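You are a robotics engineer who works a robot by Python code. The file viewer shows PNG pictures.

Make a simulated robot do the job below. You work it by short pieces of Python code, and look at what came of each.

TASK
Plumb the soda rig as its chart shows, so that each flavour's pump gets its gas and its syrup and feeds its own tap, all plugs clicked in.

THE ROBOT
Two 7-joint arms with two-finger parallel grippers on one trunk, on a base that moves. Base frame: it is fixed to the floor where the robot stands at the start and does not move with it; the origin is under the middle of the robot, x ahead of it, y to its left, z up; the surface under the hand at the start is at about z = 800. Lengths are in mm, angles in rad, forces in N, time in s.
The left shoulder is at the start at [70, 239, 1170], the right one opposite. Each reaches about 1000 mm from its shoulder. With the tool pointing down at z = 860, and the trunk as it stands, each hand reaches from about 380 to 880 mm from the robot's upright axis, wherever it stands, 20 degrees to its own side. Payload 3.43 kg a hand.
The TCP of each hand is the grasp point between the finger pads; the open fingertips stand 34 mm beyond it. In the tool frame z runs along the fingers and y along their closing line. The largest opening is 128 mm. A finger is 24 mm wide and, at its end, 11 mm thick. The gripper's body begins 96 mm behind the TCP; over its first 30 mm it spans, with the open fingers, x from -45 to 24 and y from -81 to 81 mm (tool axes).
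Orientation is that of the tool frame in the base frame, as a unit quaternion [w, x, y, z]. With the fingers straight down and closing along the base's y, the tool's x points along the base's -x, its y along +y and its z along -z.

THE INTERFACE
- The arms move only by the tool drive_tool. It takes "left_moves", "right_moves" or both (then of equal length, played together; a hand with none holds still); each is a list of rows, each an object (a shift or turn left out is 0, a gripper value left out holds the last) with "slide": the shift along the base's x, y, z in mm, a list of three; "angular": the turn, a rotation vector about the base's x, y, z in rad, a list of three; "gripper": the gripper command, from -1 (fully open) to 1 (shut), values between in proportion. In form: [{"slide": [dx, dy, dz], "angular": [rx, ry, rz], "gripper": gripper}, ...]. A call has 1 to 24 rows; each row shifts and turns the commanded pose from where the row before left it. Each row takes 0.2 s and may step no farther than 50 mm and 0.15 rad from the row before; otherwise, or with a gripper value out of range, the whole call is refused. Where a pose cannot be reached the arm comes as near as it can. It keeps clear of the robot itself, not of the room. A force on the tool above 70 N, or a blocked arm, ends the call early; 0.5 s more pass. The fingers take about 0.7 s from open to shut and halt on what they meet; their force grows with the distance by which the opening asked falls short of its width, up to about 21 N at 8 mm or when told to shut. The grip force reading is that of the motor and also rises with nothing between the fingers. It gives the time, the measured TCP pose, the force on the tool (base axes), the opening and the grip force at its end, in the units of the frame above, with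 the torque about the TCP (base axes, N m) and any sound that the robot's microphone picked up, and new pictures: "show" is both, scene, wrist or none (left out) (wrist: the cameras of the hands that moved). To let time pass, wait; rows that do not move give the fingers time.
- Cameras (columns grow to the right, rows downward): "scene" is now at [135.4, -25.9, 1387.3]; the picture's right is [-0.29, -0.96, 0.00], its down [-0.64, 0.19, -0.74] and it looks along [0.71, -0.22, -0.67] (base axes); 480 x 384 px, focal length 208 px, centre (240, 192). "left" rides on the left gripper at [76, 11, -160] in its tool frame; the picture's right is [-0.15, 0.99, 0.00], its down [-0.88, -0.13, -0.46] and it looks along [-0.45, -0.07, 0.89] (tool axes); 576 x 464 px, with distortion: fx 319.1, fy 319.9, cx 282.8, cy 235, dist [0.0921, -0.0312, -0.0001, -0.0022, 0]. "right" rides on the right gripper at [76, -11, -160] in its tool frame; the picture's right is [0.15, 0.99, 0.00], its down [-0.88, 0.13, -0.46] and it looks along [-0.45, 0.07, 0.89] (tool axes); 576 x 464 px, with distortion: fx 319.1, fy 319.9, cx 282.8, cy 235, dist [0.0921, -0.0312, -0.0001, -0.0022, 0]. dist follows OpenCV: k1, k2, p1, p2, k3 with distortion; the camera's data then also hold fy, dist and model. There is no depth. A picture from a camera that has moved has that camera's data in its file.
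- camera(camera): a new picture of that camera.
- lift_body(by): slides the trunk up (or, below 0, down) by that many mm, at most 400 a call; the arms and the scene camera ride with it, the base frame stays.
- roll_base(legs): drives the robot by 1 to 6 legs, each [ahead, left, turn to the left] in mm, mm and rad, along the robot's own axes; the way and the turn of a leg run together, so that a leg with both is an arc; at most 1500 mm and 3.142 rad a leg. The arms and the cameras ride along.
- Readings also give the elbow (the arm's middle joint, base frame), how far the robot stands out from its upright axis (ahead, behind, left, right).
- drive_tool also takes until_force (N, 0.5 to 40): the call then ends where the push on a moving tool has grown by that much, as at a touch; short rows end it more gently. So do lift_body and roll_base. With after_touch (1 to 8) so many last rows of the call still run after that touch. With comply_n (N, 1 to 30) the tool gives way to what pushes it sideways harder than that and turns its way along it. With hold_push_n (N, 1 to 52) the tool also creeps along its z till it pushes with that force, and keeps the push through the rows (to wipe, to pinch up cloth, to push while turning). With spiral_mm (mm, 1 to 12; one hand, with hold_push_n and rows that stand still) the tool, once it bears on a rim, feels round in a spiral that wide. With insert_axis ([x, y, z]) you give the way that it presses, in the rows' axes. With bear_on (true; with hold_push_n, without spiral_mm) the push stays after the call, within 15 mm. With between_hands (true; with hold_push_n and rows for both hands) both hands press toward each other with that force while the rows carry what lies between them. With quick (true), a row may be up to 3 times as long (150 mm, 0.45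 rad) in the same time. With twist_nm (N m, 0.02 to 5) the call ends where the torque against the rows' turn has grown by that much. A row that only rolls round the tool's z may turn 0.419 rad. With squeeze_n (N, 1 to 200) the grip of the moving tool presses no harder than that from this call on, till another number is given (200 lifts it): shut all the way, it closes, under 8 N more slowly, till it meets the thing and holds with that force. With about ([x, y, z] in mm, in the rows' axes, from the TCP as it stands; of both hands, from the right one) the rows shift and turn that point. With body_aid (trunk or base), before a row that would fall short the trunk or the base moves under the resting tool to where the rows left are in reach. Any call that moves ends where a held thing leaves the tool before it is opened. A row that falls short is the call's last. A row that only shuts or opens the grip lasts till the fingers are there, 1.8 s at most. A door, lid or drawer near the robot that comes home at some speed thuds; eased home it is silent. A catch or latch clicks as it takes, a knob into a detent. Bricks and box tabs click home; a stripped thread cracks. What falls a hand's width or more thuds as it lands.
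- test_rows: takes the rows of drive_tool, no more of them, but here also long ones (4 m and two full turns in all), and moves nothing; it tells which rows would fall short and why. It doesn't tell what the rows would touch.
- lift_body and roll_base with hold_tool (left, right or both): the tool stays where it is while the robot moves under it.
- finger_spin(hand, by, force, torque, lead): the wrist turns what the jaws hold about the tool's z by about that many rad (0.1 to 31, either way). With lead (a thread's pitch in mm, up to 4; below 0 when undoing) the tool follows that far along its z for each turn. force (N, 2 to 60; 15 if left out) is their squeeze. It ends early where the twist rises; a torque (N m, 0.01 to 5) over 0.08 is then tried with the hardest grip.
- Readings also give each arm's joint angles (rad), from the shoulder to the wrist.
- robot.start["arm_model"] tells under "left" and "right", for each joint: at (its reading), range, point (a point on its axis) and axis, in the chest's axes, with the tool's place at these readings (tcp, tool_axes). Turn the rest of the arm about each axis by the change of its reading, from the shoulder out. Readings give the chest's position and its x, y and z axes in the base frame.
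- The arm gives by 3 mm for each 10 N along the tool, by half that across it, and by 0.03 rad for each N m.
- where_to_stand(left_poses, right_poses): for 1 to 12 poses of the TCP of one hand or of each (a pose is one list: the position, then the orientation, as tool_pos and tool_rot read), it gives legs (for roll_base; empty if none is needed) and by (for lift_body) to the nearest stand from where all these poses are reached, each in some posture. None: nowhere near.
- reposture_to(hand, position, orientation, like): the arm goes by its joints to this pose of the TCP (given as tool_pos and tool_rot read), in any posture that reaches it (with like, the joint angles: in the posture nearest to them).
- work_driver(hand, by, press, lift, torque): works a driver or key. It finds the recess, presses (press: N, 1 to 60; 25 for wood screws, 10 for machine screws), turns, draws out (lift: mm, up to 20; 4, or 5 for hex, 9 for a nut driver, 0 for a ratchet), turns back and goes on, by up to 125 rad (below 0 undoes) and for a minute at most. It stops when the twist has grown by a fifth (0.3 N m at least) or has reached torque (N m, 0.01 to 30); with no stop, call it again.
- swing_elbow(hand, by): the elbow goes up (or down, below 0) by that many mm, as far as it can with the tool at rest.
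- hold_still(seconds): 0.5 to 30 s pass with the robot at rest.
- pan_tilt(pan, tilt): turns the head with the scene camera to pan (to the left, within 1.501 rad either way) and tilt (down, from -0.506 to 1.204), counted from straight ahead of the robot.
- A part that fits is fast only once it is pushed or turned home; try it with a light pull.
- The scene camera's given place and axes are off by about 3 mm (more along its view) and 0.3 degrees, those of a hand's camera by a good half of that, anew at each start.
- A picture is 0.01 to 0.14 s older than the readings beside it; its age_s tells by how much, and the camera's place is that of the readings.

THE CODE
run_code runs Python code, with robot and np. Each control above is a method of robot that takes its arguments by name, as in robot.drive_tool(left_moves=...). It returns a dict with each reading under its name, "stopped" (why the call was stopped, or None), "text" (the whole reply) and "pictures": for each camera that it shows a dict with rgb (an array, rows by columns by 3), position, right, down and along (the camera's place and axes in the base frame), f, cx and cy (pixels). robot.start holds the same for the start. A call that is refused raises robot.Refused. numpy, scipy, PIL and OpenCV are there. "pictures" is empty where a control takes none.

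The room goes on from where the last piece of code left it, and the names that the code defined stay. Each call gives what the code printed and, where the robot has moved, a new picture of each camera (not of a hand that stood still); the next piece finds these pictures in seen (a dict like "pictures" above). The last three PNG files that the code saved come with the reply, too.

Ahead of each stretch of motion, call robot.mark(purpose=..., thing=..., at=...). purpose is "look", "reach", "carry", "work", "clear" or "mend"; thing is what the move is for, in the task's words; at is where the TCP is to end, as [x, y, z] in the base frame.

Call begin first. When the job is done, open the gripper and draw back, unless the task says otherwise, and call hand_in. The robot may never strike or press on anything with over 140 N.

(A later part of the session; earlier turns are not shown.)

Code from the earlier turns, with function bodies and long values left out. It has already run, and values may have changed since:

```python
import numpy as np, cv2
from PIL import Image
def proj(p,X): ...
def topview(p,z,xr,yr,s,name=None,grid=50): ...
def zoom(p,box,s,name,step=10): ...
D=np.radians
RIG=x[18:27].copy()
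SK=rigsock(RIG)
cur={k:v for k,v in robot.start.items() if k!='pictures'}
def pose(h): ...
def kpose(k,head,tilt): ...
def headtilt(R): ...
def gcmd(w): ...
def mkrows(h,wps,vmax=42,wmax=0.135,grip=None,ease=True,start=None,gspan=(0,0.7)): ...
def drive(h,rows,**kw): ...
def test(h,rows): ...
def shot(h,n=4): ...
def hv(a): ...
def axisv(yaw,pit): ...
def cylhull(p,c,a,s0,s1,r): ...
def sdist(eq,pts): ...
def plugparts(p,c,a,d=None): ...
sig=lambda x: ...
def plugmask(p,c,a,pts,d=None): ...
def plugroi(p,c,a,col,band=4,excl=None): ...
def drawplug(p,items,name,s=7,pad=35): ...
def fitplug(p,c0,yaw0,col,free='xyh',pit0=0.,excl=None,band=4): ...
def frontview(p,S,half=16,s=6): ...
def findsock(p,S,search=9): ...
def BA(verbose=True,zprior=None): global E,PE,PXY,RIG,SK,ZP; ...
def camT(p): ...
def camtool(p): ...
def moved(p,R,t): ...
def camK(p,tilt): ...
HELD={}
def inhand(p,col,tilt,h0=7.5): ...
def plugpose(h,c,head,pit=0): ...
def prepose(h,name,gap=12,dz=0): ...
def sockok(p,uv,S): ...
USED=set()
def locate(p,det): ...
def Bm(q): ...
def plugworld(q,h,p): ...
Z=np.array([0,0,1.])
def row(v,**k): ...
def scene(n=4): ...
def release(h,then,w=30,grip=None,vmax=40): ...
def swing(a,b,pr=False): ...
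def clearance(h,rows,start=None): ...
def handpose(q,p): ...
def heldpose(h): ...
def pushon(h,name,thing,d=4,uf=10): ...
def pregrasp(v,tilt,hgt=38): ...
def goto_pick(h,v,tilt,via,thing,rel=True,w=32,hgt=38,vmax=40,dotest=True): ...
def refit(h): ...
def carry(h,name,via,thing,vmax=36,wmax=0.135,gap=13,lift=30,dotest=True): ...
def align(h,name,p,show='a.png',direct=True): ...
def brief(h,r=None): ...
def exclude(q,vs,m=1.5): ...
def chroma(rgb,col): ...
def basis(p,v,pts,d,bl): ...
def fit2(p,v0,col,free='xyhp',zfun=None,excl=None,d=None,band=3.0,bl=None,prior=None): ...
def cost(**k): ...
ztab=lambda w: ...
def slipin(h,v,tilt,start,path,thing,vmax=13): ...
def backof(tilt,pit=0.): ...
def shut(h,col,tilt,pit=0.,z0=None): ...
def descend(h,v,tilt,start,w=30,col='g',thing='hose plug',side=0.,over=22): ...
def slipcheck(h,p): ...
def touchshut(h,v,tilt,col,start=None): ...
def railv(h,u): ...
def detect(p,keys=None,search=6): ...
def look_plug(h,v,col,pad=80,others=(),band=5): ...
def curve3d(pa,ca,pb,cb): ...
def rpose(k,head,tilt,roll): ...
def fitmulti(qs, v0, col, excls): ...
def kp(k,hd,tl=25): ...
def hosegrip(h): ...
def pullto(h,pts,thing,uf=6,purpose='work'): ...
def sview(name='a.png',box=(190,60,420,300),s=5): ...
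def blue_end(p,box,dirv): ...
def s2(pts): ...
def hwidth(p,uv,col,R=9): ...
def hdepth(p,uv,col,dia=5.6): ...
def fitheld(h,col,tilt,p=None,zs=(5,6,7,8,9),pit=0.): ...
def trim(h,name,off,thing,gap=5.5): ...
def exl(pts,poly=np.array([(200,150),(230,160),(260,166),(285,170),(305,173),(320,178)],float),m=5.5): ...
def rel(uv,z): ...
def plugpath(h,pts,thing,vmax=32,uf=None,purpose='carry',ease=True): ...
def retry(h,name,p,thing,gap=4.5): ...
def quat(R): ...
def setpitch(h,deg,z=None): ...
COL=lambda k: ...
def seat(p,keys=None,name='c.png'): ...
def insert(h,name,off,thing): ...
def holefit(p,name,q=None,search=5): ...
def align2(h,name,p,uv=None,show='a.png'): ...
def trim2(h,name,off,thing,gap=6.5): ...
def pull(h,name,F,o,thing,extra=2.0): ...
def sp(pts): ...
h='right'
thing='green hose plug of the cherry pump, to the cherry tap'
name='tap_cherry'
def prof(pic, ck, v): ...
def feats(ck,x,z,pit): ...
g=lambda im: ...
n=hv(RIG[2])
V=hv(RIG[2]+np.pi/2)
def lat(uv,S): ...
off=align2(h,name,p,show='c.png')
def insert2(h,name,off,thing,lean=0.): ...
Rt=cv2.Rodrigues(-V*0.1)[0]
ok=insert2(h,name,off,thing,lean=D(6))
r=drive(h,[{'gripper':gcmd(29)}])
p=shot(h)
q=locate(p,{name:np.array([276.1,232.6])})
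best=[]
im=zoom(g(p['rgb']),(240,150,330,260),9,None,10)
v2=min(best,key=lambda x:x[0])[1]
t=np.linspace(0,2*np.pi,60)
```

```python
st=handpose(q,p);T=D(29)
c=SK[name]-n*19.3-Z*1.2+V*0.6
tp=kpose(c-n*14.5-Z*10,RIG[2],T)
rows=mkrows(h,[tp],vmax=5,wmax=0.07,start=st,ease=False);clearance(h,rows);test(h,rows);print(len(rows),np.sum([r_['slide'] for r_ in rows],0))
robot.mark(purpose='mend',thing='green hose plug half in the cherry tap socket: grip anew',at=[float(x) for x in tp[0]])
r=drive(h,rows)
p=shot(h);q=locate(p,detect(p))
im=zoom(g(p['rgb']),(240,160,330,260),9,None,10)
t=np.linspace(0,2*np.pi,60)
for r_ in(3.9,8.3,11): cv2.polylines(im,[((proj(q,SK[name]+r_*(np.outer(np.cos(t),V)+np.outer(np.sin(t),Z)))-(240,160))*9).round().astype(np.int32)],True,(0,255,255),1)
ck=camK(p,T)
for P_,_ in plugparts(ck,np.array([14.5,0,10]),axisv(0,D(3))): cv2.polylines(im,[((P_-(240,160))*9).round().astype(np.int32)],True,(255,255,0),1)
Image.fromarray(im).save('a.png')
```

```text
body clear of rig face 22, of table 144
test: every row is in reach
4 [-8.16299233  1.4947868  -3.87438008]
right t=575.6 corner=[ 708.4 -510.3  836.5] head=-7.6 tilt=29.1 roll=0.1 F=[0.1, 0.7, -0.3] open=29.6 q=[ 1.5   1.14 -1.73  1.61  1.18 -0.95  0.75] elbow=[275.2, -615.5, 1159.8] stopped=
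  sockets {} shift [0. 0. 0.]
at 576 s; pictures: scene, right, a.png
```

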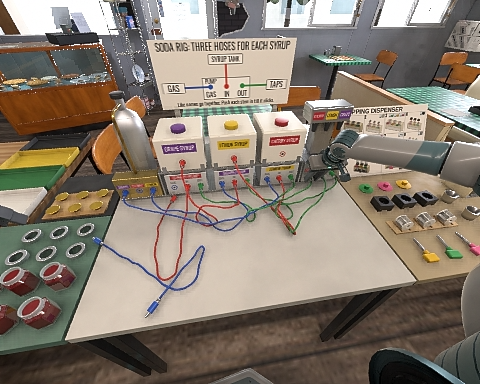

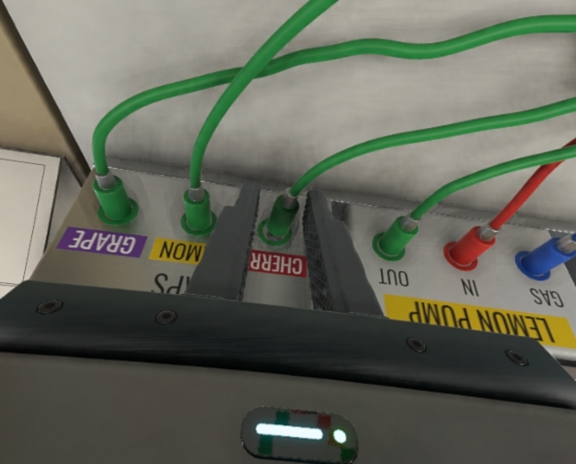

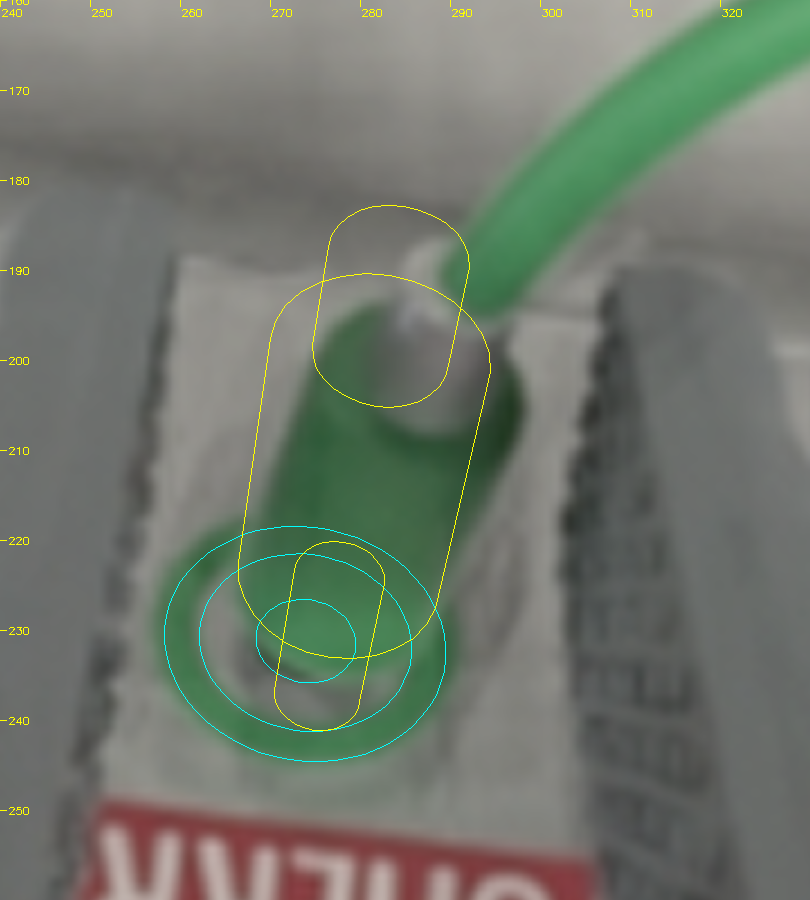

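```python
pOpen=p
r=drive(h,[{'gripper':1}]);print(r.get('heard'))
p=shot(h);ck=camK(p,T)
for pit in (-3,0,3,6): print(pit,feats(ck,14.5,10,D(pit)).round(1))
box=(255,178,305,256);im=zoom(g(p['rgb']),box,13,None,5)
for r_ in(3.9,8.3,11): cv2.polylines(im,[((proj(p,SK[name]+r_*(np.outer(np.cos(t),V)+np.outer(np.sin(t),Z)))-box[:2])*13).round().astype(np.int32)],True,(0,255,255),1)
Image.fromarray(im).save('a.png')
```

```text
right t=578.1 corner=[ 706.6 -510.8  837.4] head=-7.8 tilt=28.9 roll=0.0 F=[-1.4, 1.6, -0.4] open=15.5 q=[ 1.5   1.14 -1.73  1.6   1.18 -0.95  0.76] elbow=[275.2, -615.5, 1159.8] stopped=
None
-3 [197.8 211.3 191.3 232.2 238. ]
0 [196.  210.  190.9 232.6 239.6]
3 [194.3 208.8 190.6 233.1 241.1]
6 [192.6 207.6 190.4 233.5 242.6]
at 578 s; pictures: scene, right, a.png
```

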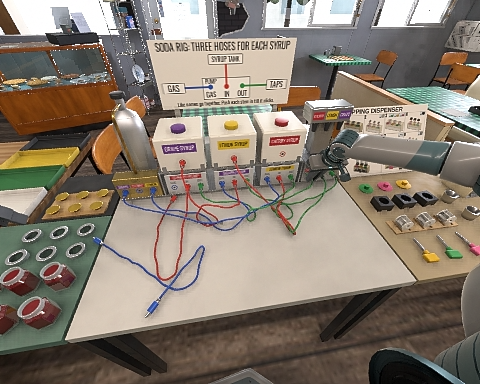

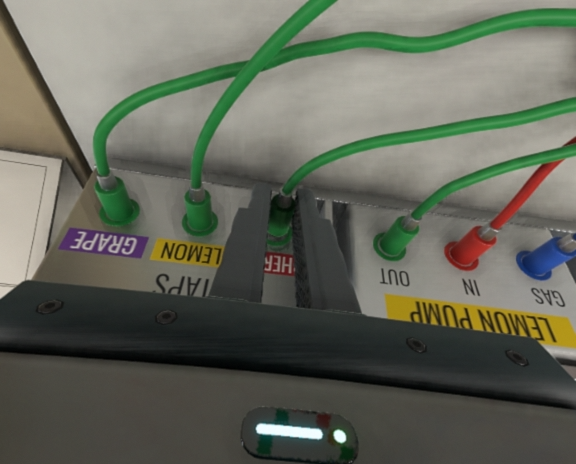

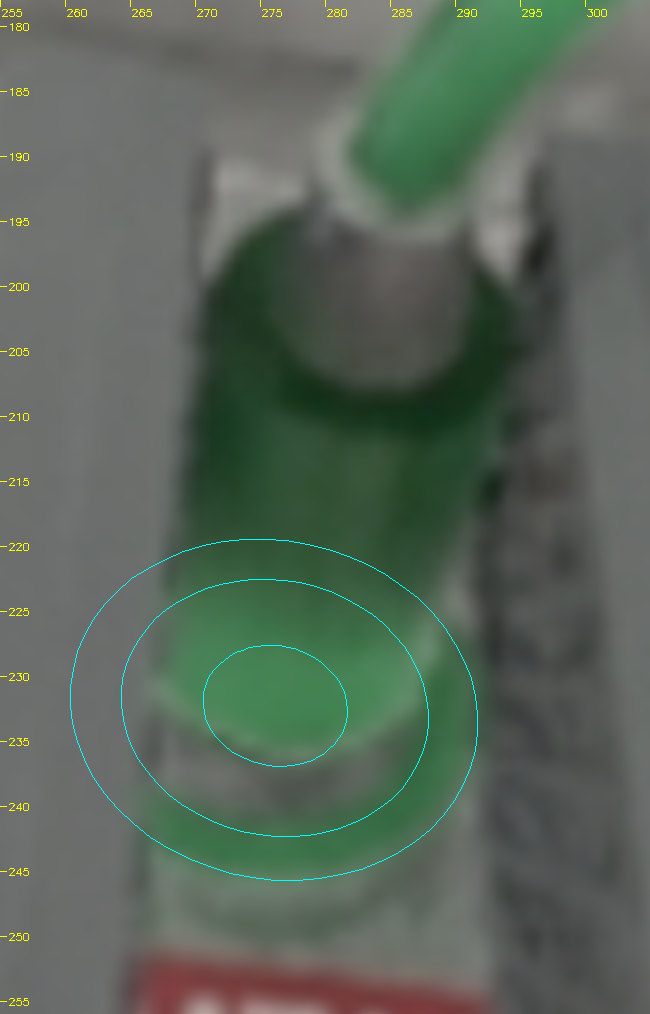

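```python
HELD[h]=dict(v=np.array([16,0,10.6,0,D(2.3)]),tilt=T,col='g',pic=p,v2=np.array([16,0,10.6,0,D(2.3)]))
p0,R0=pose(h);c,_=heldpose(h);mouth=c+n*19;arm=p0-mouth
rv=V*D(2.3);R=cv2.Rodrigues(rv)[0]
rows=[{'slide':[float(x) for x in R@arm-arm-V*0.3],'angular':[float(x) for x in rv]}]+[row(n*2.8)]*5
robot.mark(purpose='work',thing=thing,at=[float(x) for x in p0+n*7])
r=drive(h,rows,until_force=19);heard=r.get('heard')
p=shot(h);o,_,_=align(h,name,p);F=-np.array(cur[h+'_ft_force'])@n;print(heard,F)
if heard and 'snap' in heard: print(pull(h,name,F,o,thing,extra=2.5),len(USED))
```

```text
right t=580.4 corner=[ 712.8 -512.7  838.5] head=-8.3 tilt=25.9 roll=-0.2 F=[-7.0, 0.4, 2.2] open=14.9 q=[ 1.5   1.1  -1.72  1.54  1.25 -1.    0.7 ] elbow=[291.0, -606.9, 1159.4] stopped=stopped in row 6 (right hand): the force on the tool changed by as much as was asked; the 
   extra {'heard': 'snap'}
  sockets {} shift [0. 0. 0.]
  tap_cherry: gap -16.8, need left 0.4, up 1.9; plug yaw -0.3 pitch -0.9
snap 6.988895302702258
right t=581.6 corner=[ 713.3 -512.9  836.9] head=-8.0 tilt=26.8 roll=-0.1 F=[8.4, -2.5, -4.0] open=14.9 q=[ 1.5   1.12 -1.71  1.56  1.23 -0.99  0.72] elbow=[288.4, -609.5, 1155.7] stopped=
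  sockets {} shift [0. 0. 0.]
  tap_cherry: gap -16.0, need left -0.3, up 1.3; plug yaw -0.1 pitch 0.0
  pull 8.7 N, moved out 0.8 heard None force stop False
True 15
at 582 s; pictures: scene, right, a.png
```

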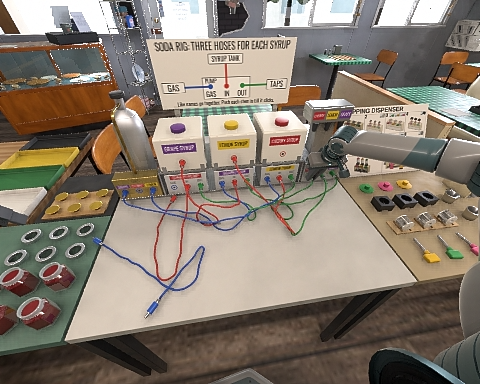

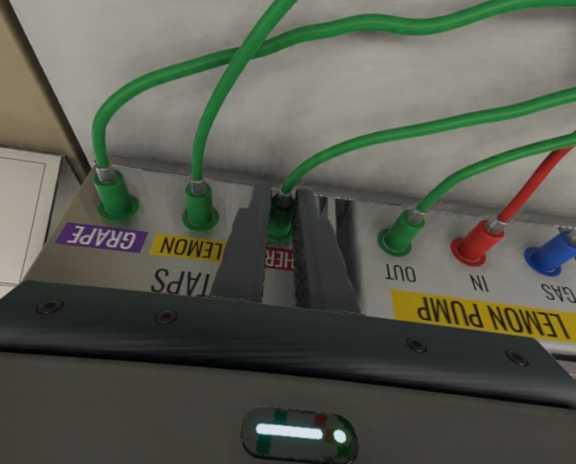

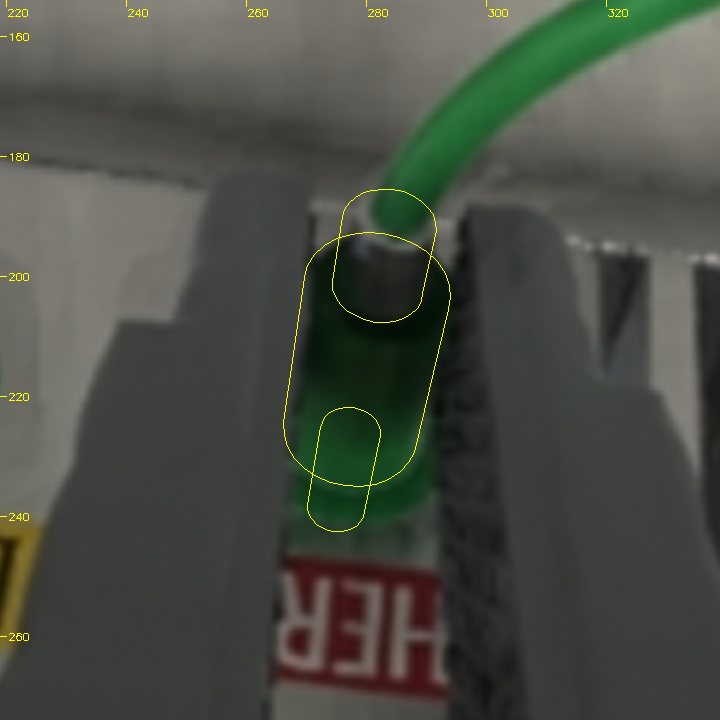

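```python
Sc=scene(8);topview(Sc,803,(230,900),(-700,420),1.1,'b.png')
im=zoom(Sc['rgb'],(110,145,310,300),7,None,20);Image.fromarray(im).save('a.png')
pl=shot('left',3);Image.fromarray(pl['rgb']).save('c.png')
```

```text
at 582 s; pictures: b.png, a.png, c.png
```

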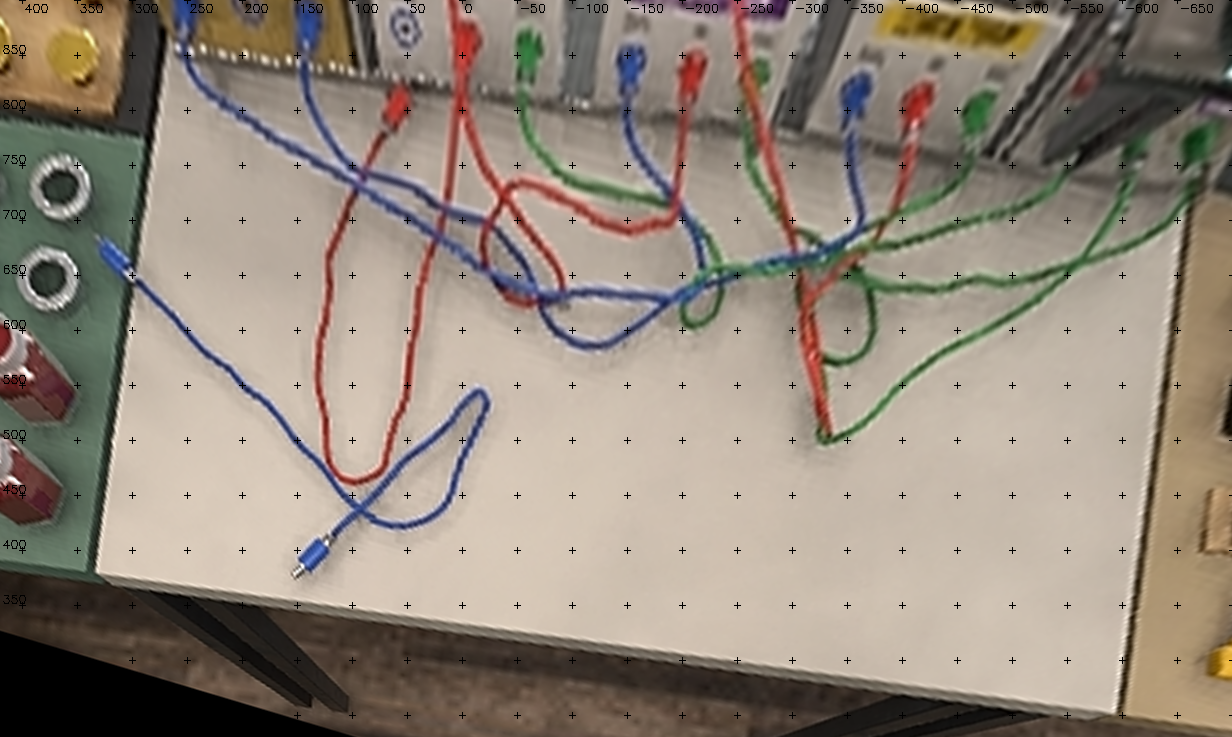

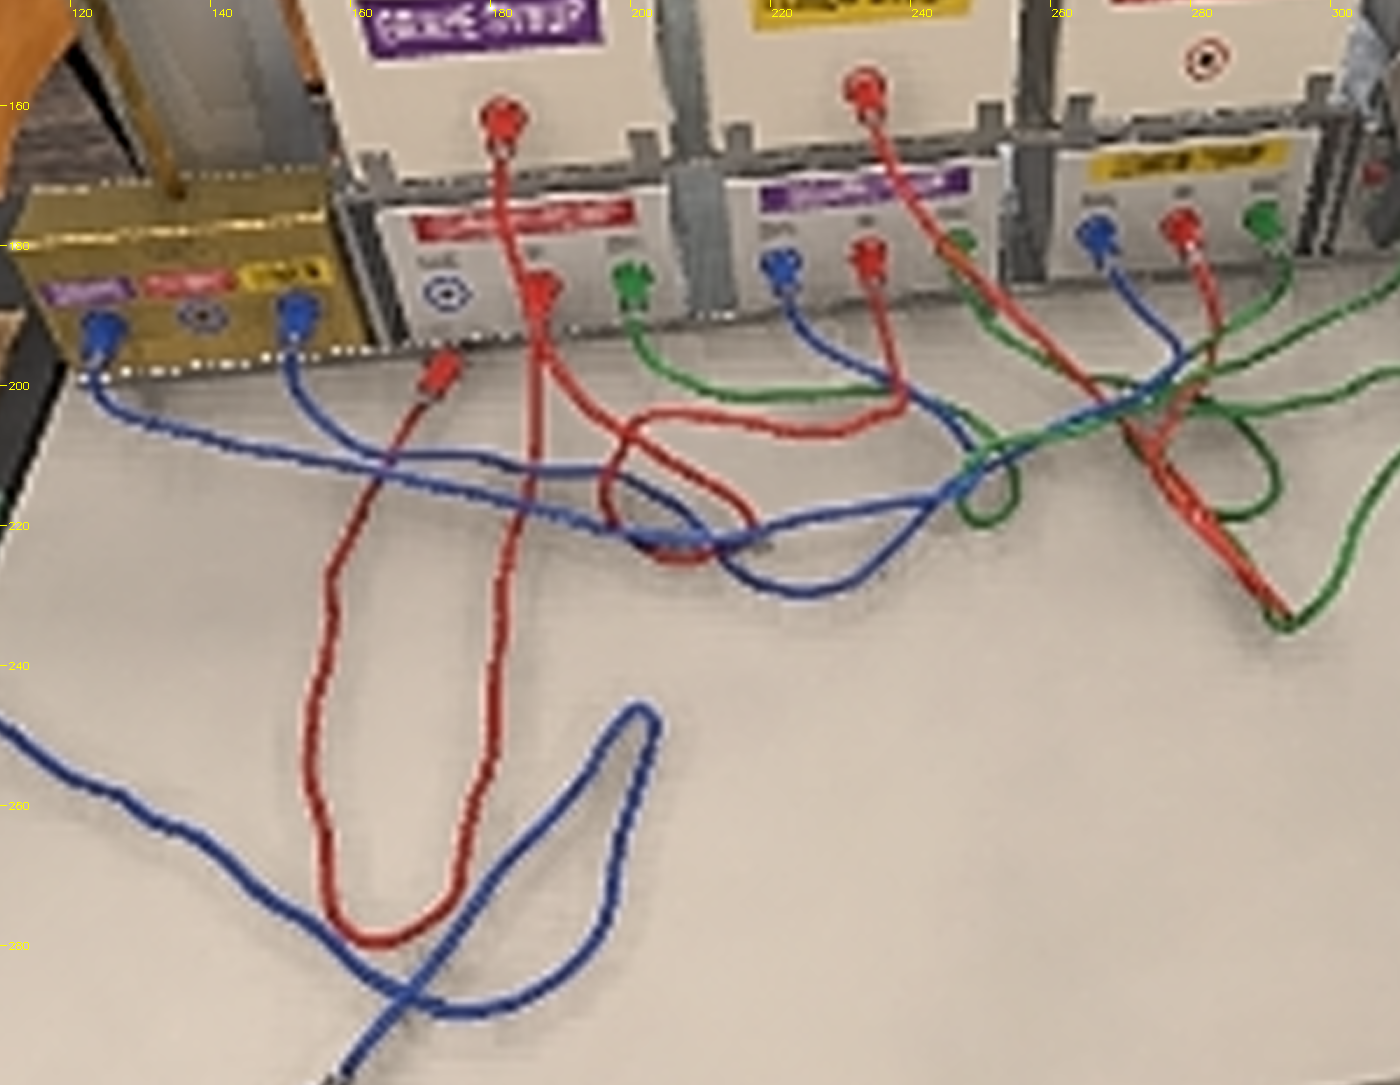

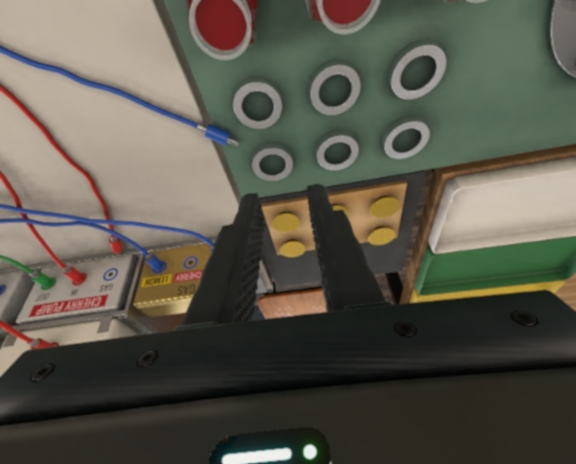

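```python
T=D(35);v=np.array([793,59,807.9,D(-29),0]);thingR='red hose plug of the cherry pump'
r=goto_pick(h,v,T,[(668,-470,950,-10,28),(655,-300,1020,-15,31),(680,-40,1025,-24,34),(735,82,960,-29,35)],thingR,rel=True,w=27,hgt=50)
vb,e,hp,q=look_plug(h,v,'r',pad=110)
```

```text
24 rows
  body clear of rig face 33, of table 150
test: every row is in reach
right t=583.0 corner=[ 711.6 -512.2  837.1] head=-8.1 tilt=26.7 roll=-0.1 F=[-0.5, 0.1, -0.2] open=31.8 q=[ 1.5   1.11 -1.71  1.55  1.24 -0.99  0.71] elbow=[284.9, -611.6, 1155.8] stopped=
right t=589.1 corner=[779.2  65.6 850.5] head=-28.6 tilt=35.1 roll=-0.3 F=[0.2, 0.3, -1.4] open=27.7 q=[ 1.5  -0.11 -1.76  1.06  0.99 -1.48  1.77] elbow=[490.1, -160.0, 1140.8] stopped=
  sockets {'cherry_gas': [0.2, -0.1], 'gas_cherry': [-0.1, -0.0]} shift [ 0.9 -1.3  1.1]
  plug [793.9  60.  808.5] heading, pitch [-30.    2.7] fit 0.068
at 589 s; pictures: scene, right, b.png
```

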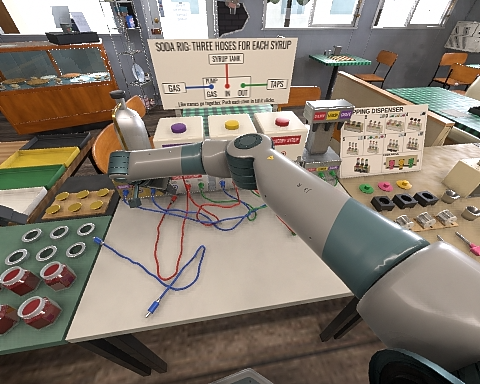

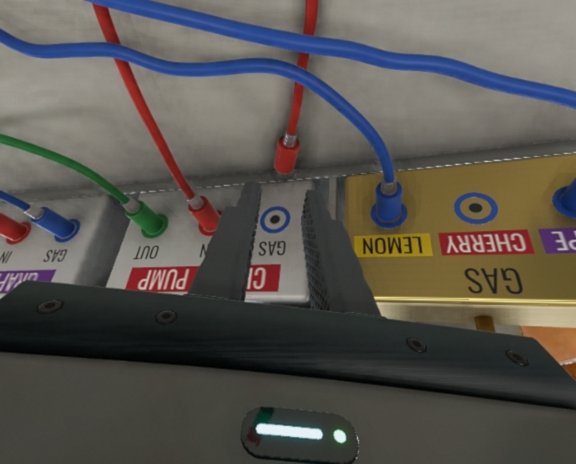

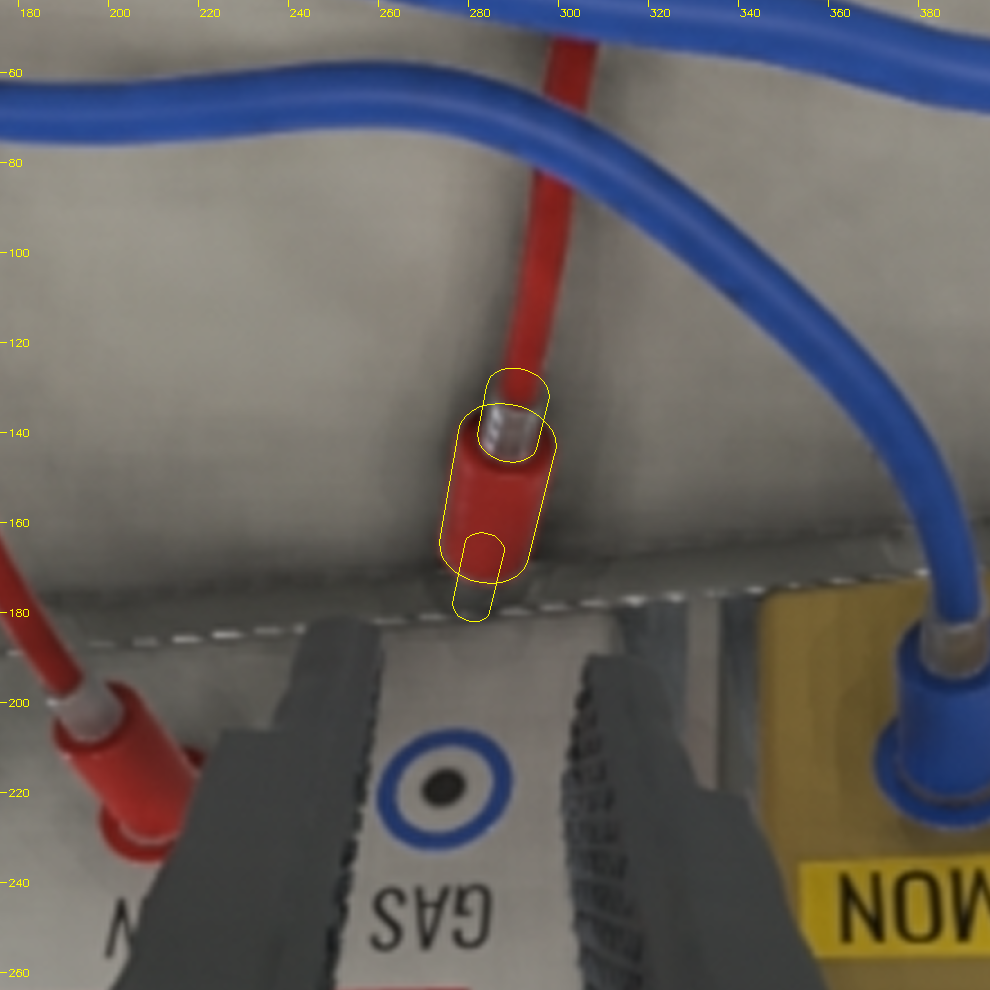

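```python
vb[4]=0;print(backof(T))
ok=descend(h,vb,T,hp,w=26,col='r',thing=thingR);print(ok,HELD[h]['v'])
```

```text
11.159649062935802
  body clear of rig face 29, of table 104
right t=590.6 corner=[785.7  63.9 805.9] head=-29.9 tilt=34.9 roll=0.2 F=[-0.5, 0.2, -0.5] open=25.9 q=[ 1.44 -0.13 -1.76  0.99  0.95 -1.44  1.77] elbow=[486.5, -153.4, 1111.5] stopped=
right t=591.9 corner=[785.9  63.7 800.3] head=-29.8 tilt=34.9 roll=0.1 F=[-1.9, 0.3, 2.5] open=25.9 q=[ 1.44 -0.13 -1.77  0.98  0.94 -1.43  1.76] elbow=[484.2, -149.7, 1106.7] stopped=
NO TABLE TOUCH 800.3461028550411
False [16.          0.         10.6         0.          0.04014257]
at 592 s; pictures: scene, right
```

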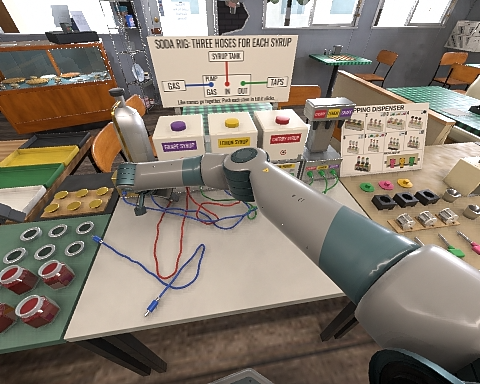

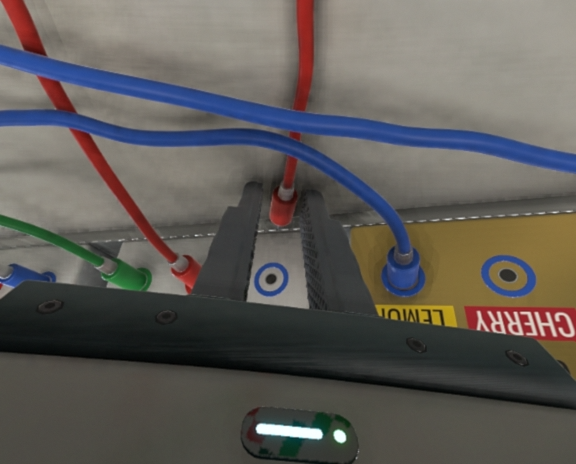

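```python
ok=shut(h,'r',T,0.);print(ok,HELD[h]['v'])
H=HELD[h];ck0=camK(H['pic'],T);print(feats(ck0,H['v'][0],7.7,0).round(1))
box=(262,172,302,250);Image.fromarray(zoom(g(H['pic']['rgb']),box,13,None,5)).save('c.png')
```

```text
right t=592.4 corner=[785.4  62.8 799.8] head=-29.9 tilt=34.8 roll=0.0 F=[-0.4, -0.3, 0.6] open=14.3 q=[ 1.44 -0.14 -1.76  0.97  0.94 -1.43  1.76] elbow=[484.1, -146.9, 1105.6] stopped=
in hand (from corner): [10.66  0.42  7.7 ] pitch 0.0 fit 0.135 | free [10.9  0.6  7.7] [0.5 3.2] 0.106
True [10.65896882  0.2502581   7.7         0.          0.        ]
[191.8 205.  184.4 224.9 230.2]
at 592 s; pictures: scene, right, a.png, c.png
```

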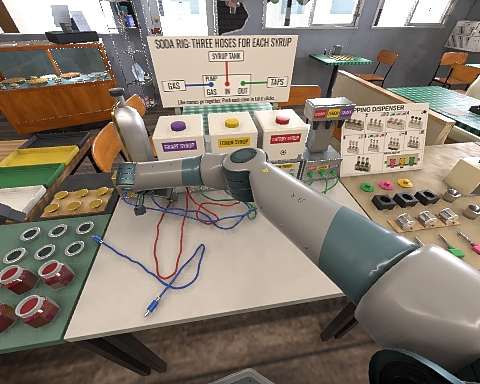

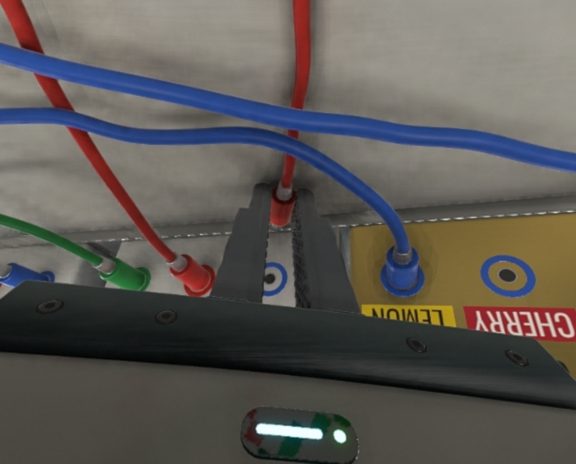

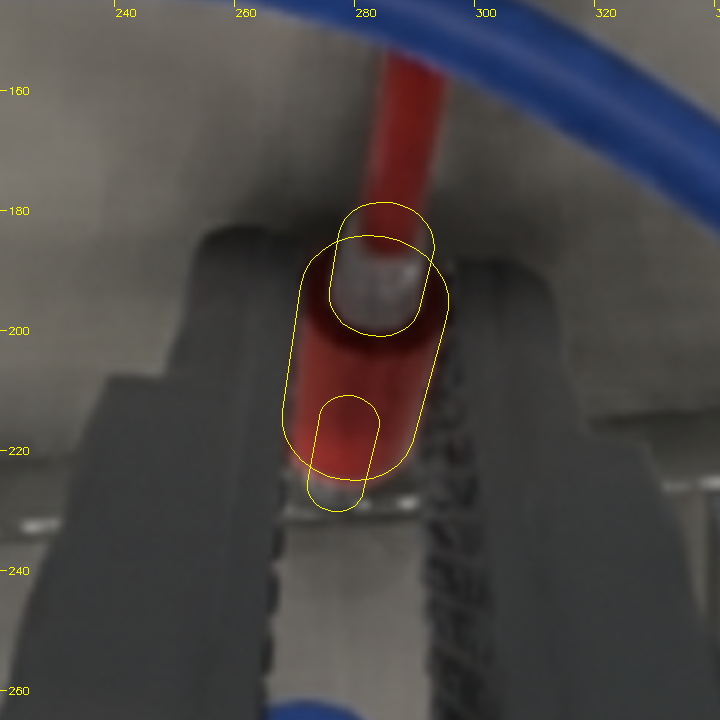

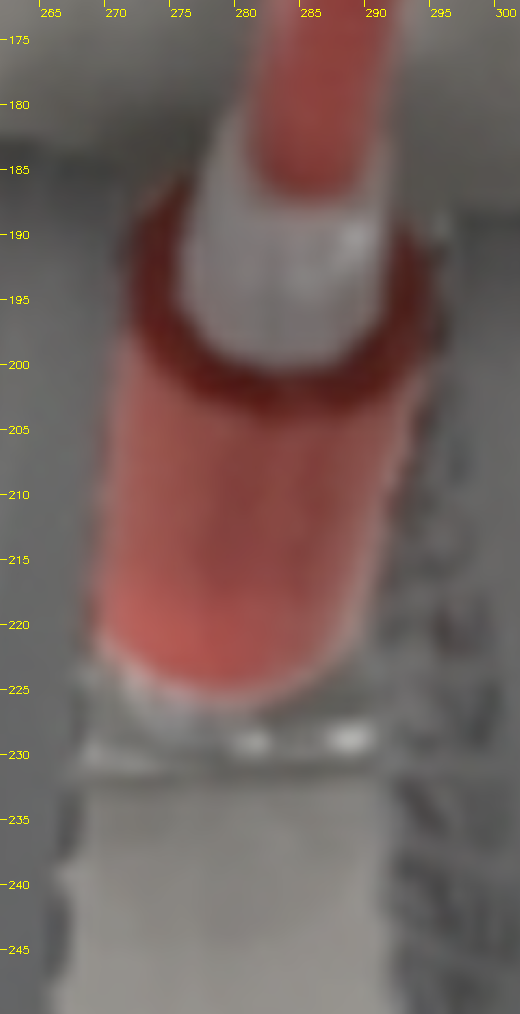

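```python
def plugpath2(h,pts,thing,vmax=32,uf=None,last=None,ease=True):
    wps=[plugpose(h,x[:3],D(x[3]),D(x[4])) for x in pts]+([last] if last is not None else [])
    rows=mkrows(h,wps,vmax=vmax,ease=ease and uf is None);print(len(rows),'rows');clearance(h,rows);t=test(h,rows);assert 'every row is in reach' in t['text']
    robot.mark(purpose='carry',thing=thing,at=[float(x) for x in wps[-1][0]])
    return drive(h,rows,**({'until_force':uf} if uf else {}))
thing='red syrup hose plug of the cherry pump, to the cherry tank'
r=plugpath2(h,[(787,64,832,-30,1),(778,70,900,-29,14),(752,58,995,-28,25),(718,-30,1032,-35,25),(698,-130,1030,-40,20)],thing,vmax=30)
p=shot(h);Image.fromarray(np.hstack([zoom(g(H['pic']['rgb']),box,13,None,5),zoom(g(p['rgb']),box,13,None,5)])).save('a.png')
Sc=scene(6);im=zoom(Sc['rgb'],(100,110,320,310),5,None,20);Image.fromarray(im).save('c.png')
```

```text
15 rows
  body clear of rig face 34, of table 111
test: every row is in reach
right t=595.9 corner=[ 691.7 -123.2 1019.2] head=-39.9 tilt=55.1 roll=0.1 F=[-1.1, 0.6, -0.1] open=14.2 q=[ 1.97  0.2  -2.02  1.85  1.13 -1.76  2.3 ] elbow=[468.2, -296.6, 1321.2] stopped=
at 597 s; pictures: scene, right, a.png, c.png
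```

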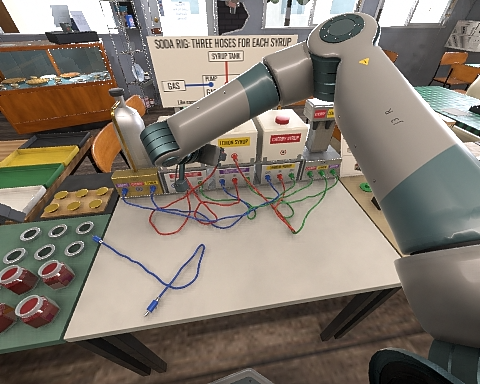

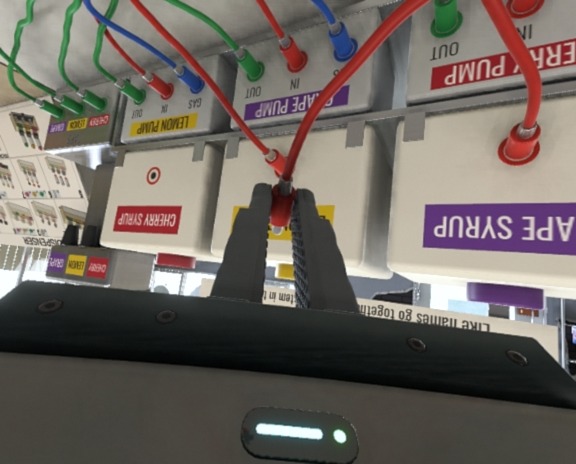

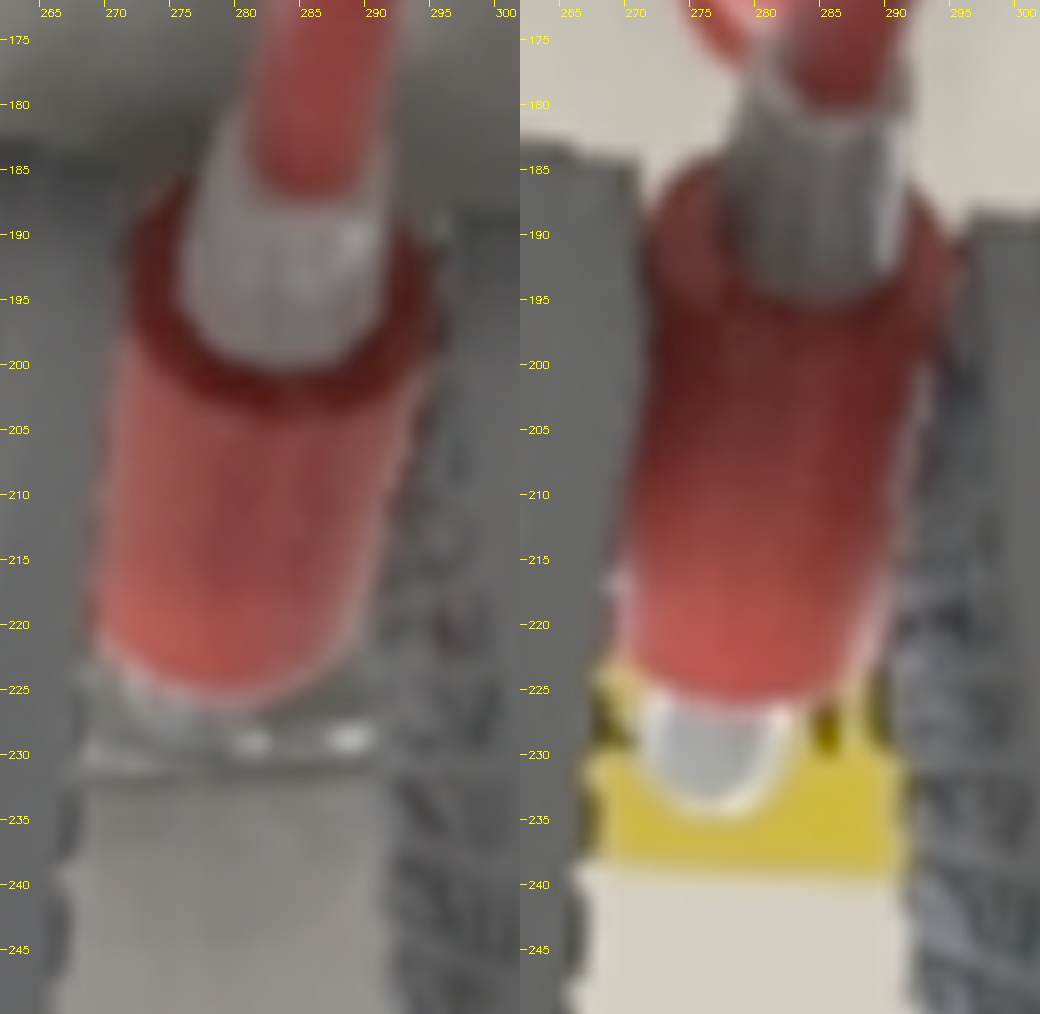

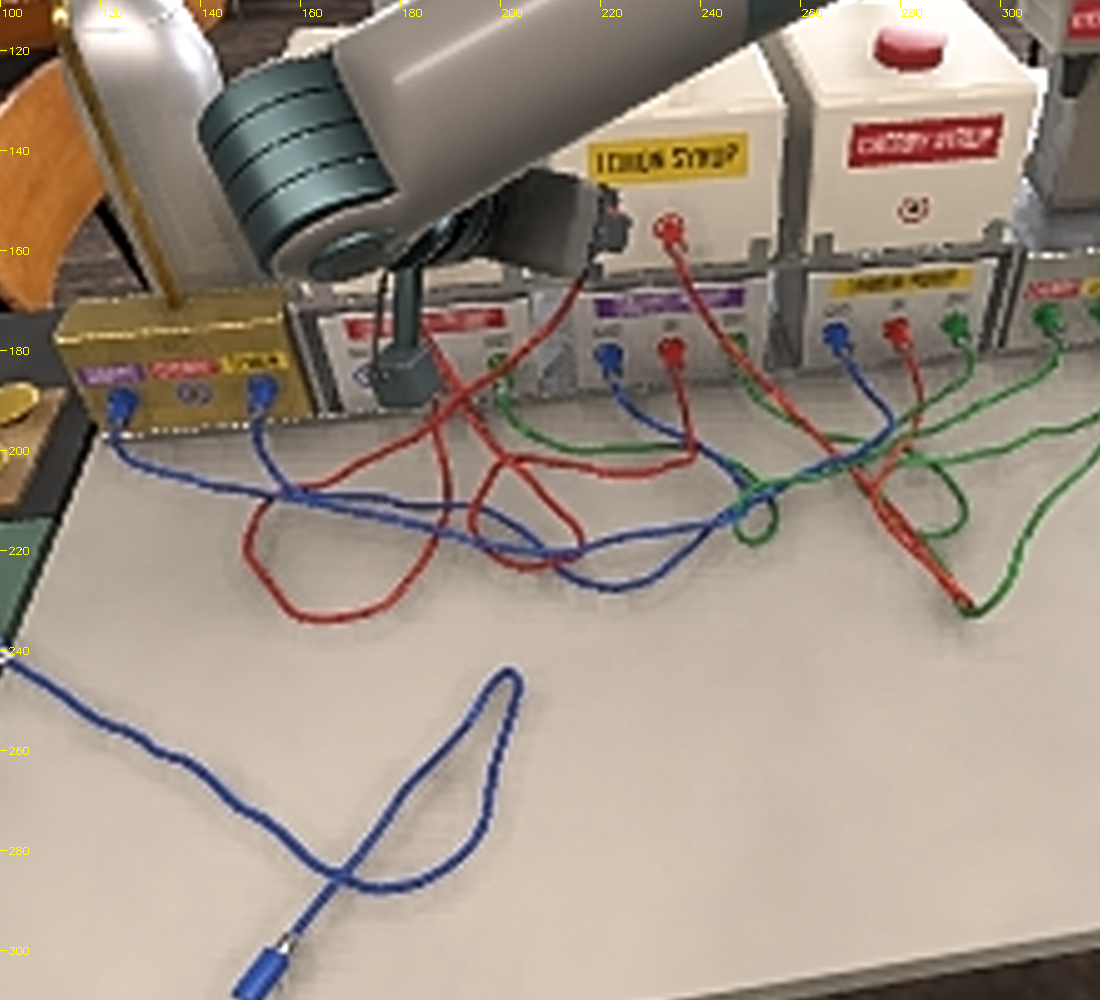

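```python
ck=camK(p,T)
for pit in (8,10,12,14): print(pit,(feats(ck,10.66,7.7,D(pit))-feats(ck0,10.66,7.7,0)).round(1))
pG=H['pic'];H['v']=np.array([10.6,0.25,7.7,0,D(12)]);H['v2']=H['v'].copy();H['pic']=p
name='tank_cherry'
r=plugpath2(h,[(692,-235,1015,-36,24),(694,-325,985,-21,11)],thing,vmax=30,uf=5,last=prepose(h,name,11))
p=shot(h);Image.fromarray(np.hstack([zoom(g(pG['rgb']),box,13,None,5),zoom(g(p['rgb']),box,13,None,5)])).save('b.png')
if not r['stopped']: off=align2(h,name,p)
Sc=scene(6);im=zoom(Sc['rgb'],(100,110,320,310),5,None,20);Image.fromarray(im).save('c.png')
```

```text
8 [-4.8 -3.3 -1.   1.3  4.2]
10 [-5.9 -4.2 -1.1  1.5  5.1]
12 [-7.  -5.  -1.3  1.8  6.1]
14 [-8.1 -5.8 -1.4  2.   7. ]
10 rows
  body clear of rig face 49, of table 259
test: every row is in reach
right t=612.3 corner=[ 708.6 -378.5  958.9] head=-7.9 tilt=23.2 roll=0.2 F=[-0.3, 2.1, 0.0] open=14.2 q=[ 1.99  0.91 -2.07  1.71  1.46 -1.12  0.96] elbow=[336.7, -561.7, 1272.2] stopped=
  sockets {'tank_cherry': [-0.0, -0.0]} shift [-0.2 -0.4  0. ]
  tank_cherry: gap 9.0, need left 1.8, up -0.9; plug yaw -0.1 pitch 0.3
at 614 s; pictures: scene, right, b.png, a.png, c.png
```

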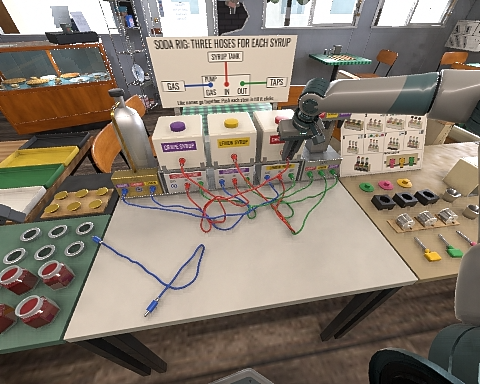

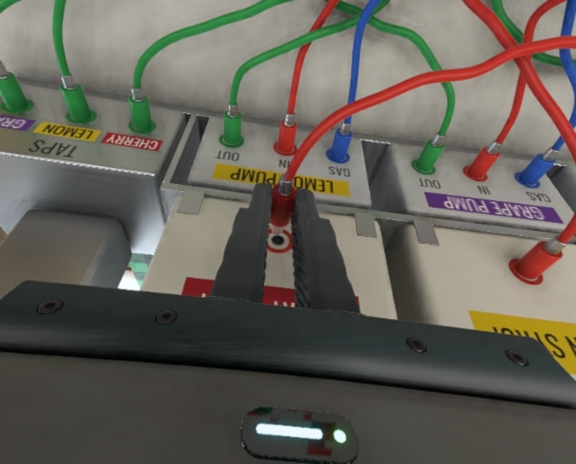

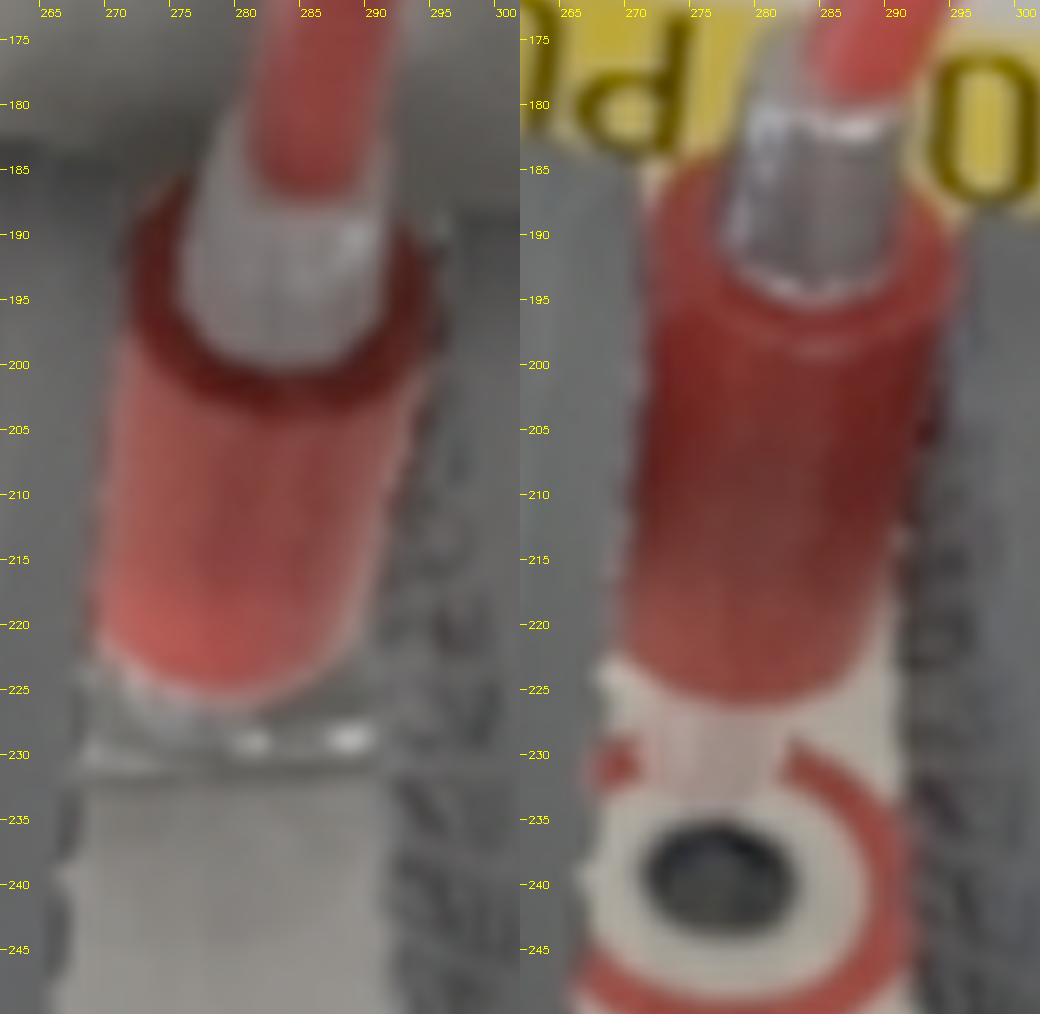

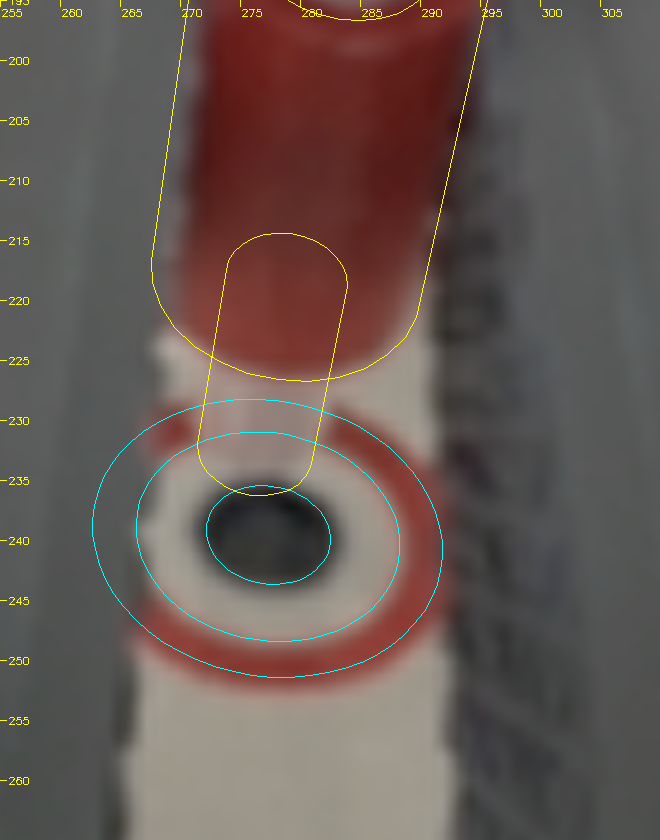

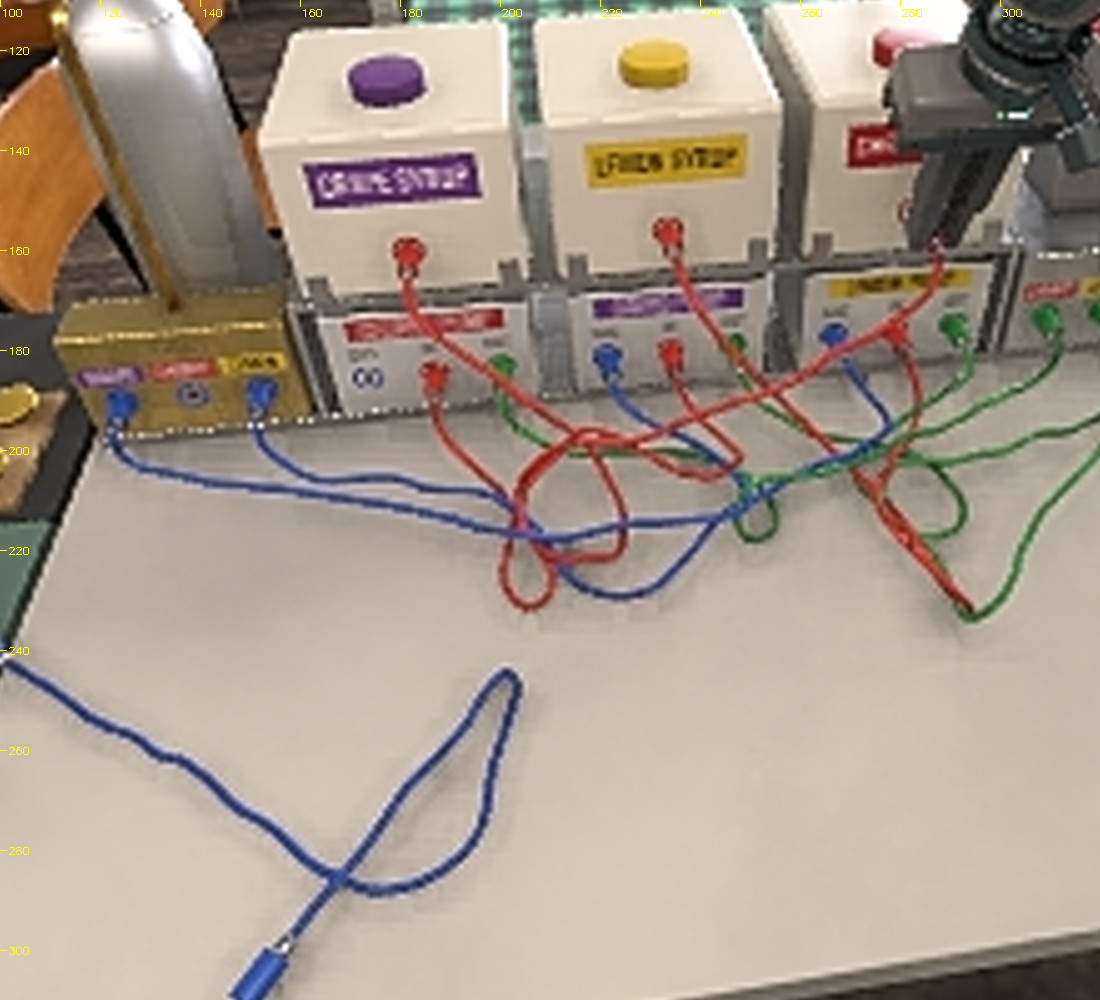

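```python
off=trim2(h,name,off,thing,gap=5)
```

```text
right t=614.5 corner=[ 711.5 -378.3  958.1] head=-7.9 tilt=23.2 roll=0.2 F=[-0.5, 0.3, -1.1] open=14.2 q=[ 1.98  0.9  -2.06  1.7   1.47 -1.12  0.96] elbow=[340.3, -555.3, 1268.4] stopped=
  sockets {'tank_cherry': [0.0, -0.1]} shift [ 0.1 -1.   0. ]
  tank_cherry: gap 6.4, need left 1.1, up 0.2; plug yaw -0.1 pitch 0.3
at 615 s; pictures: scene, right, c.png
```

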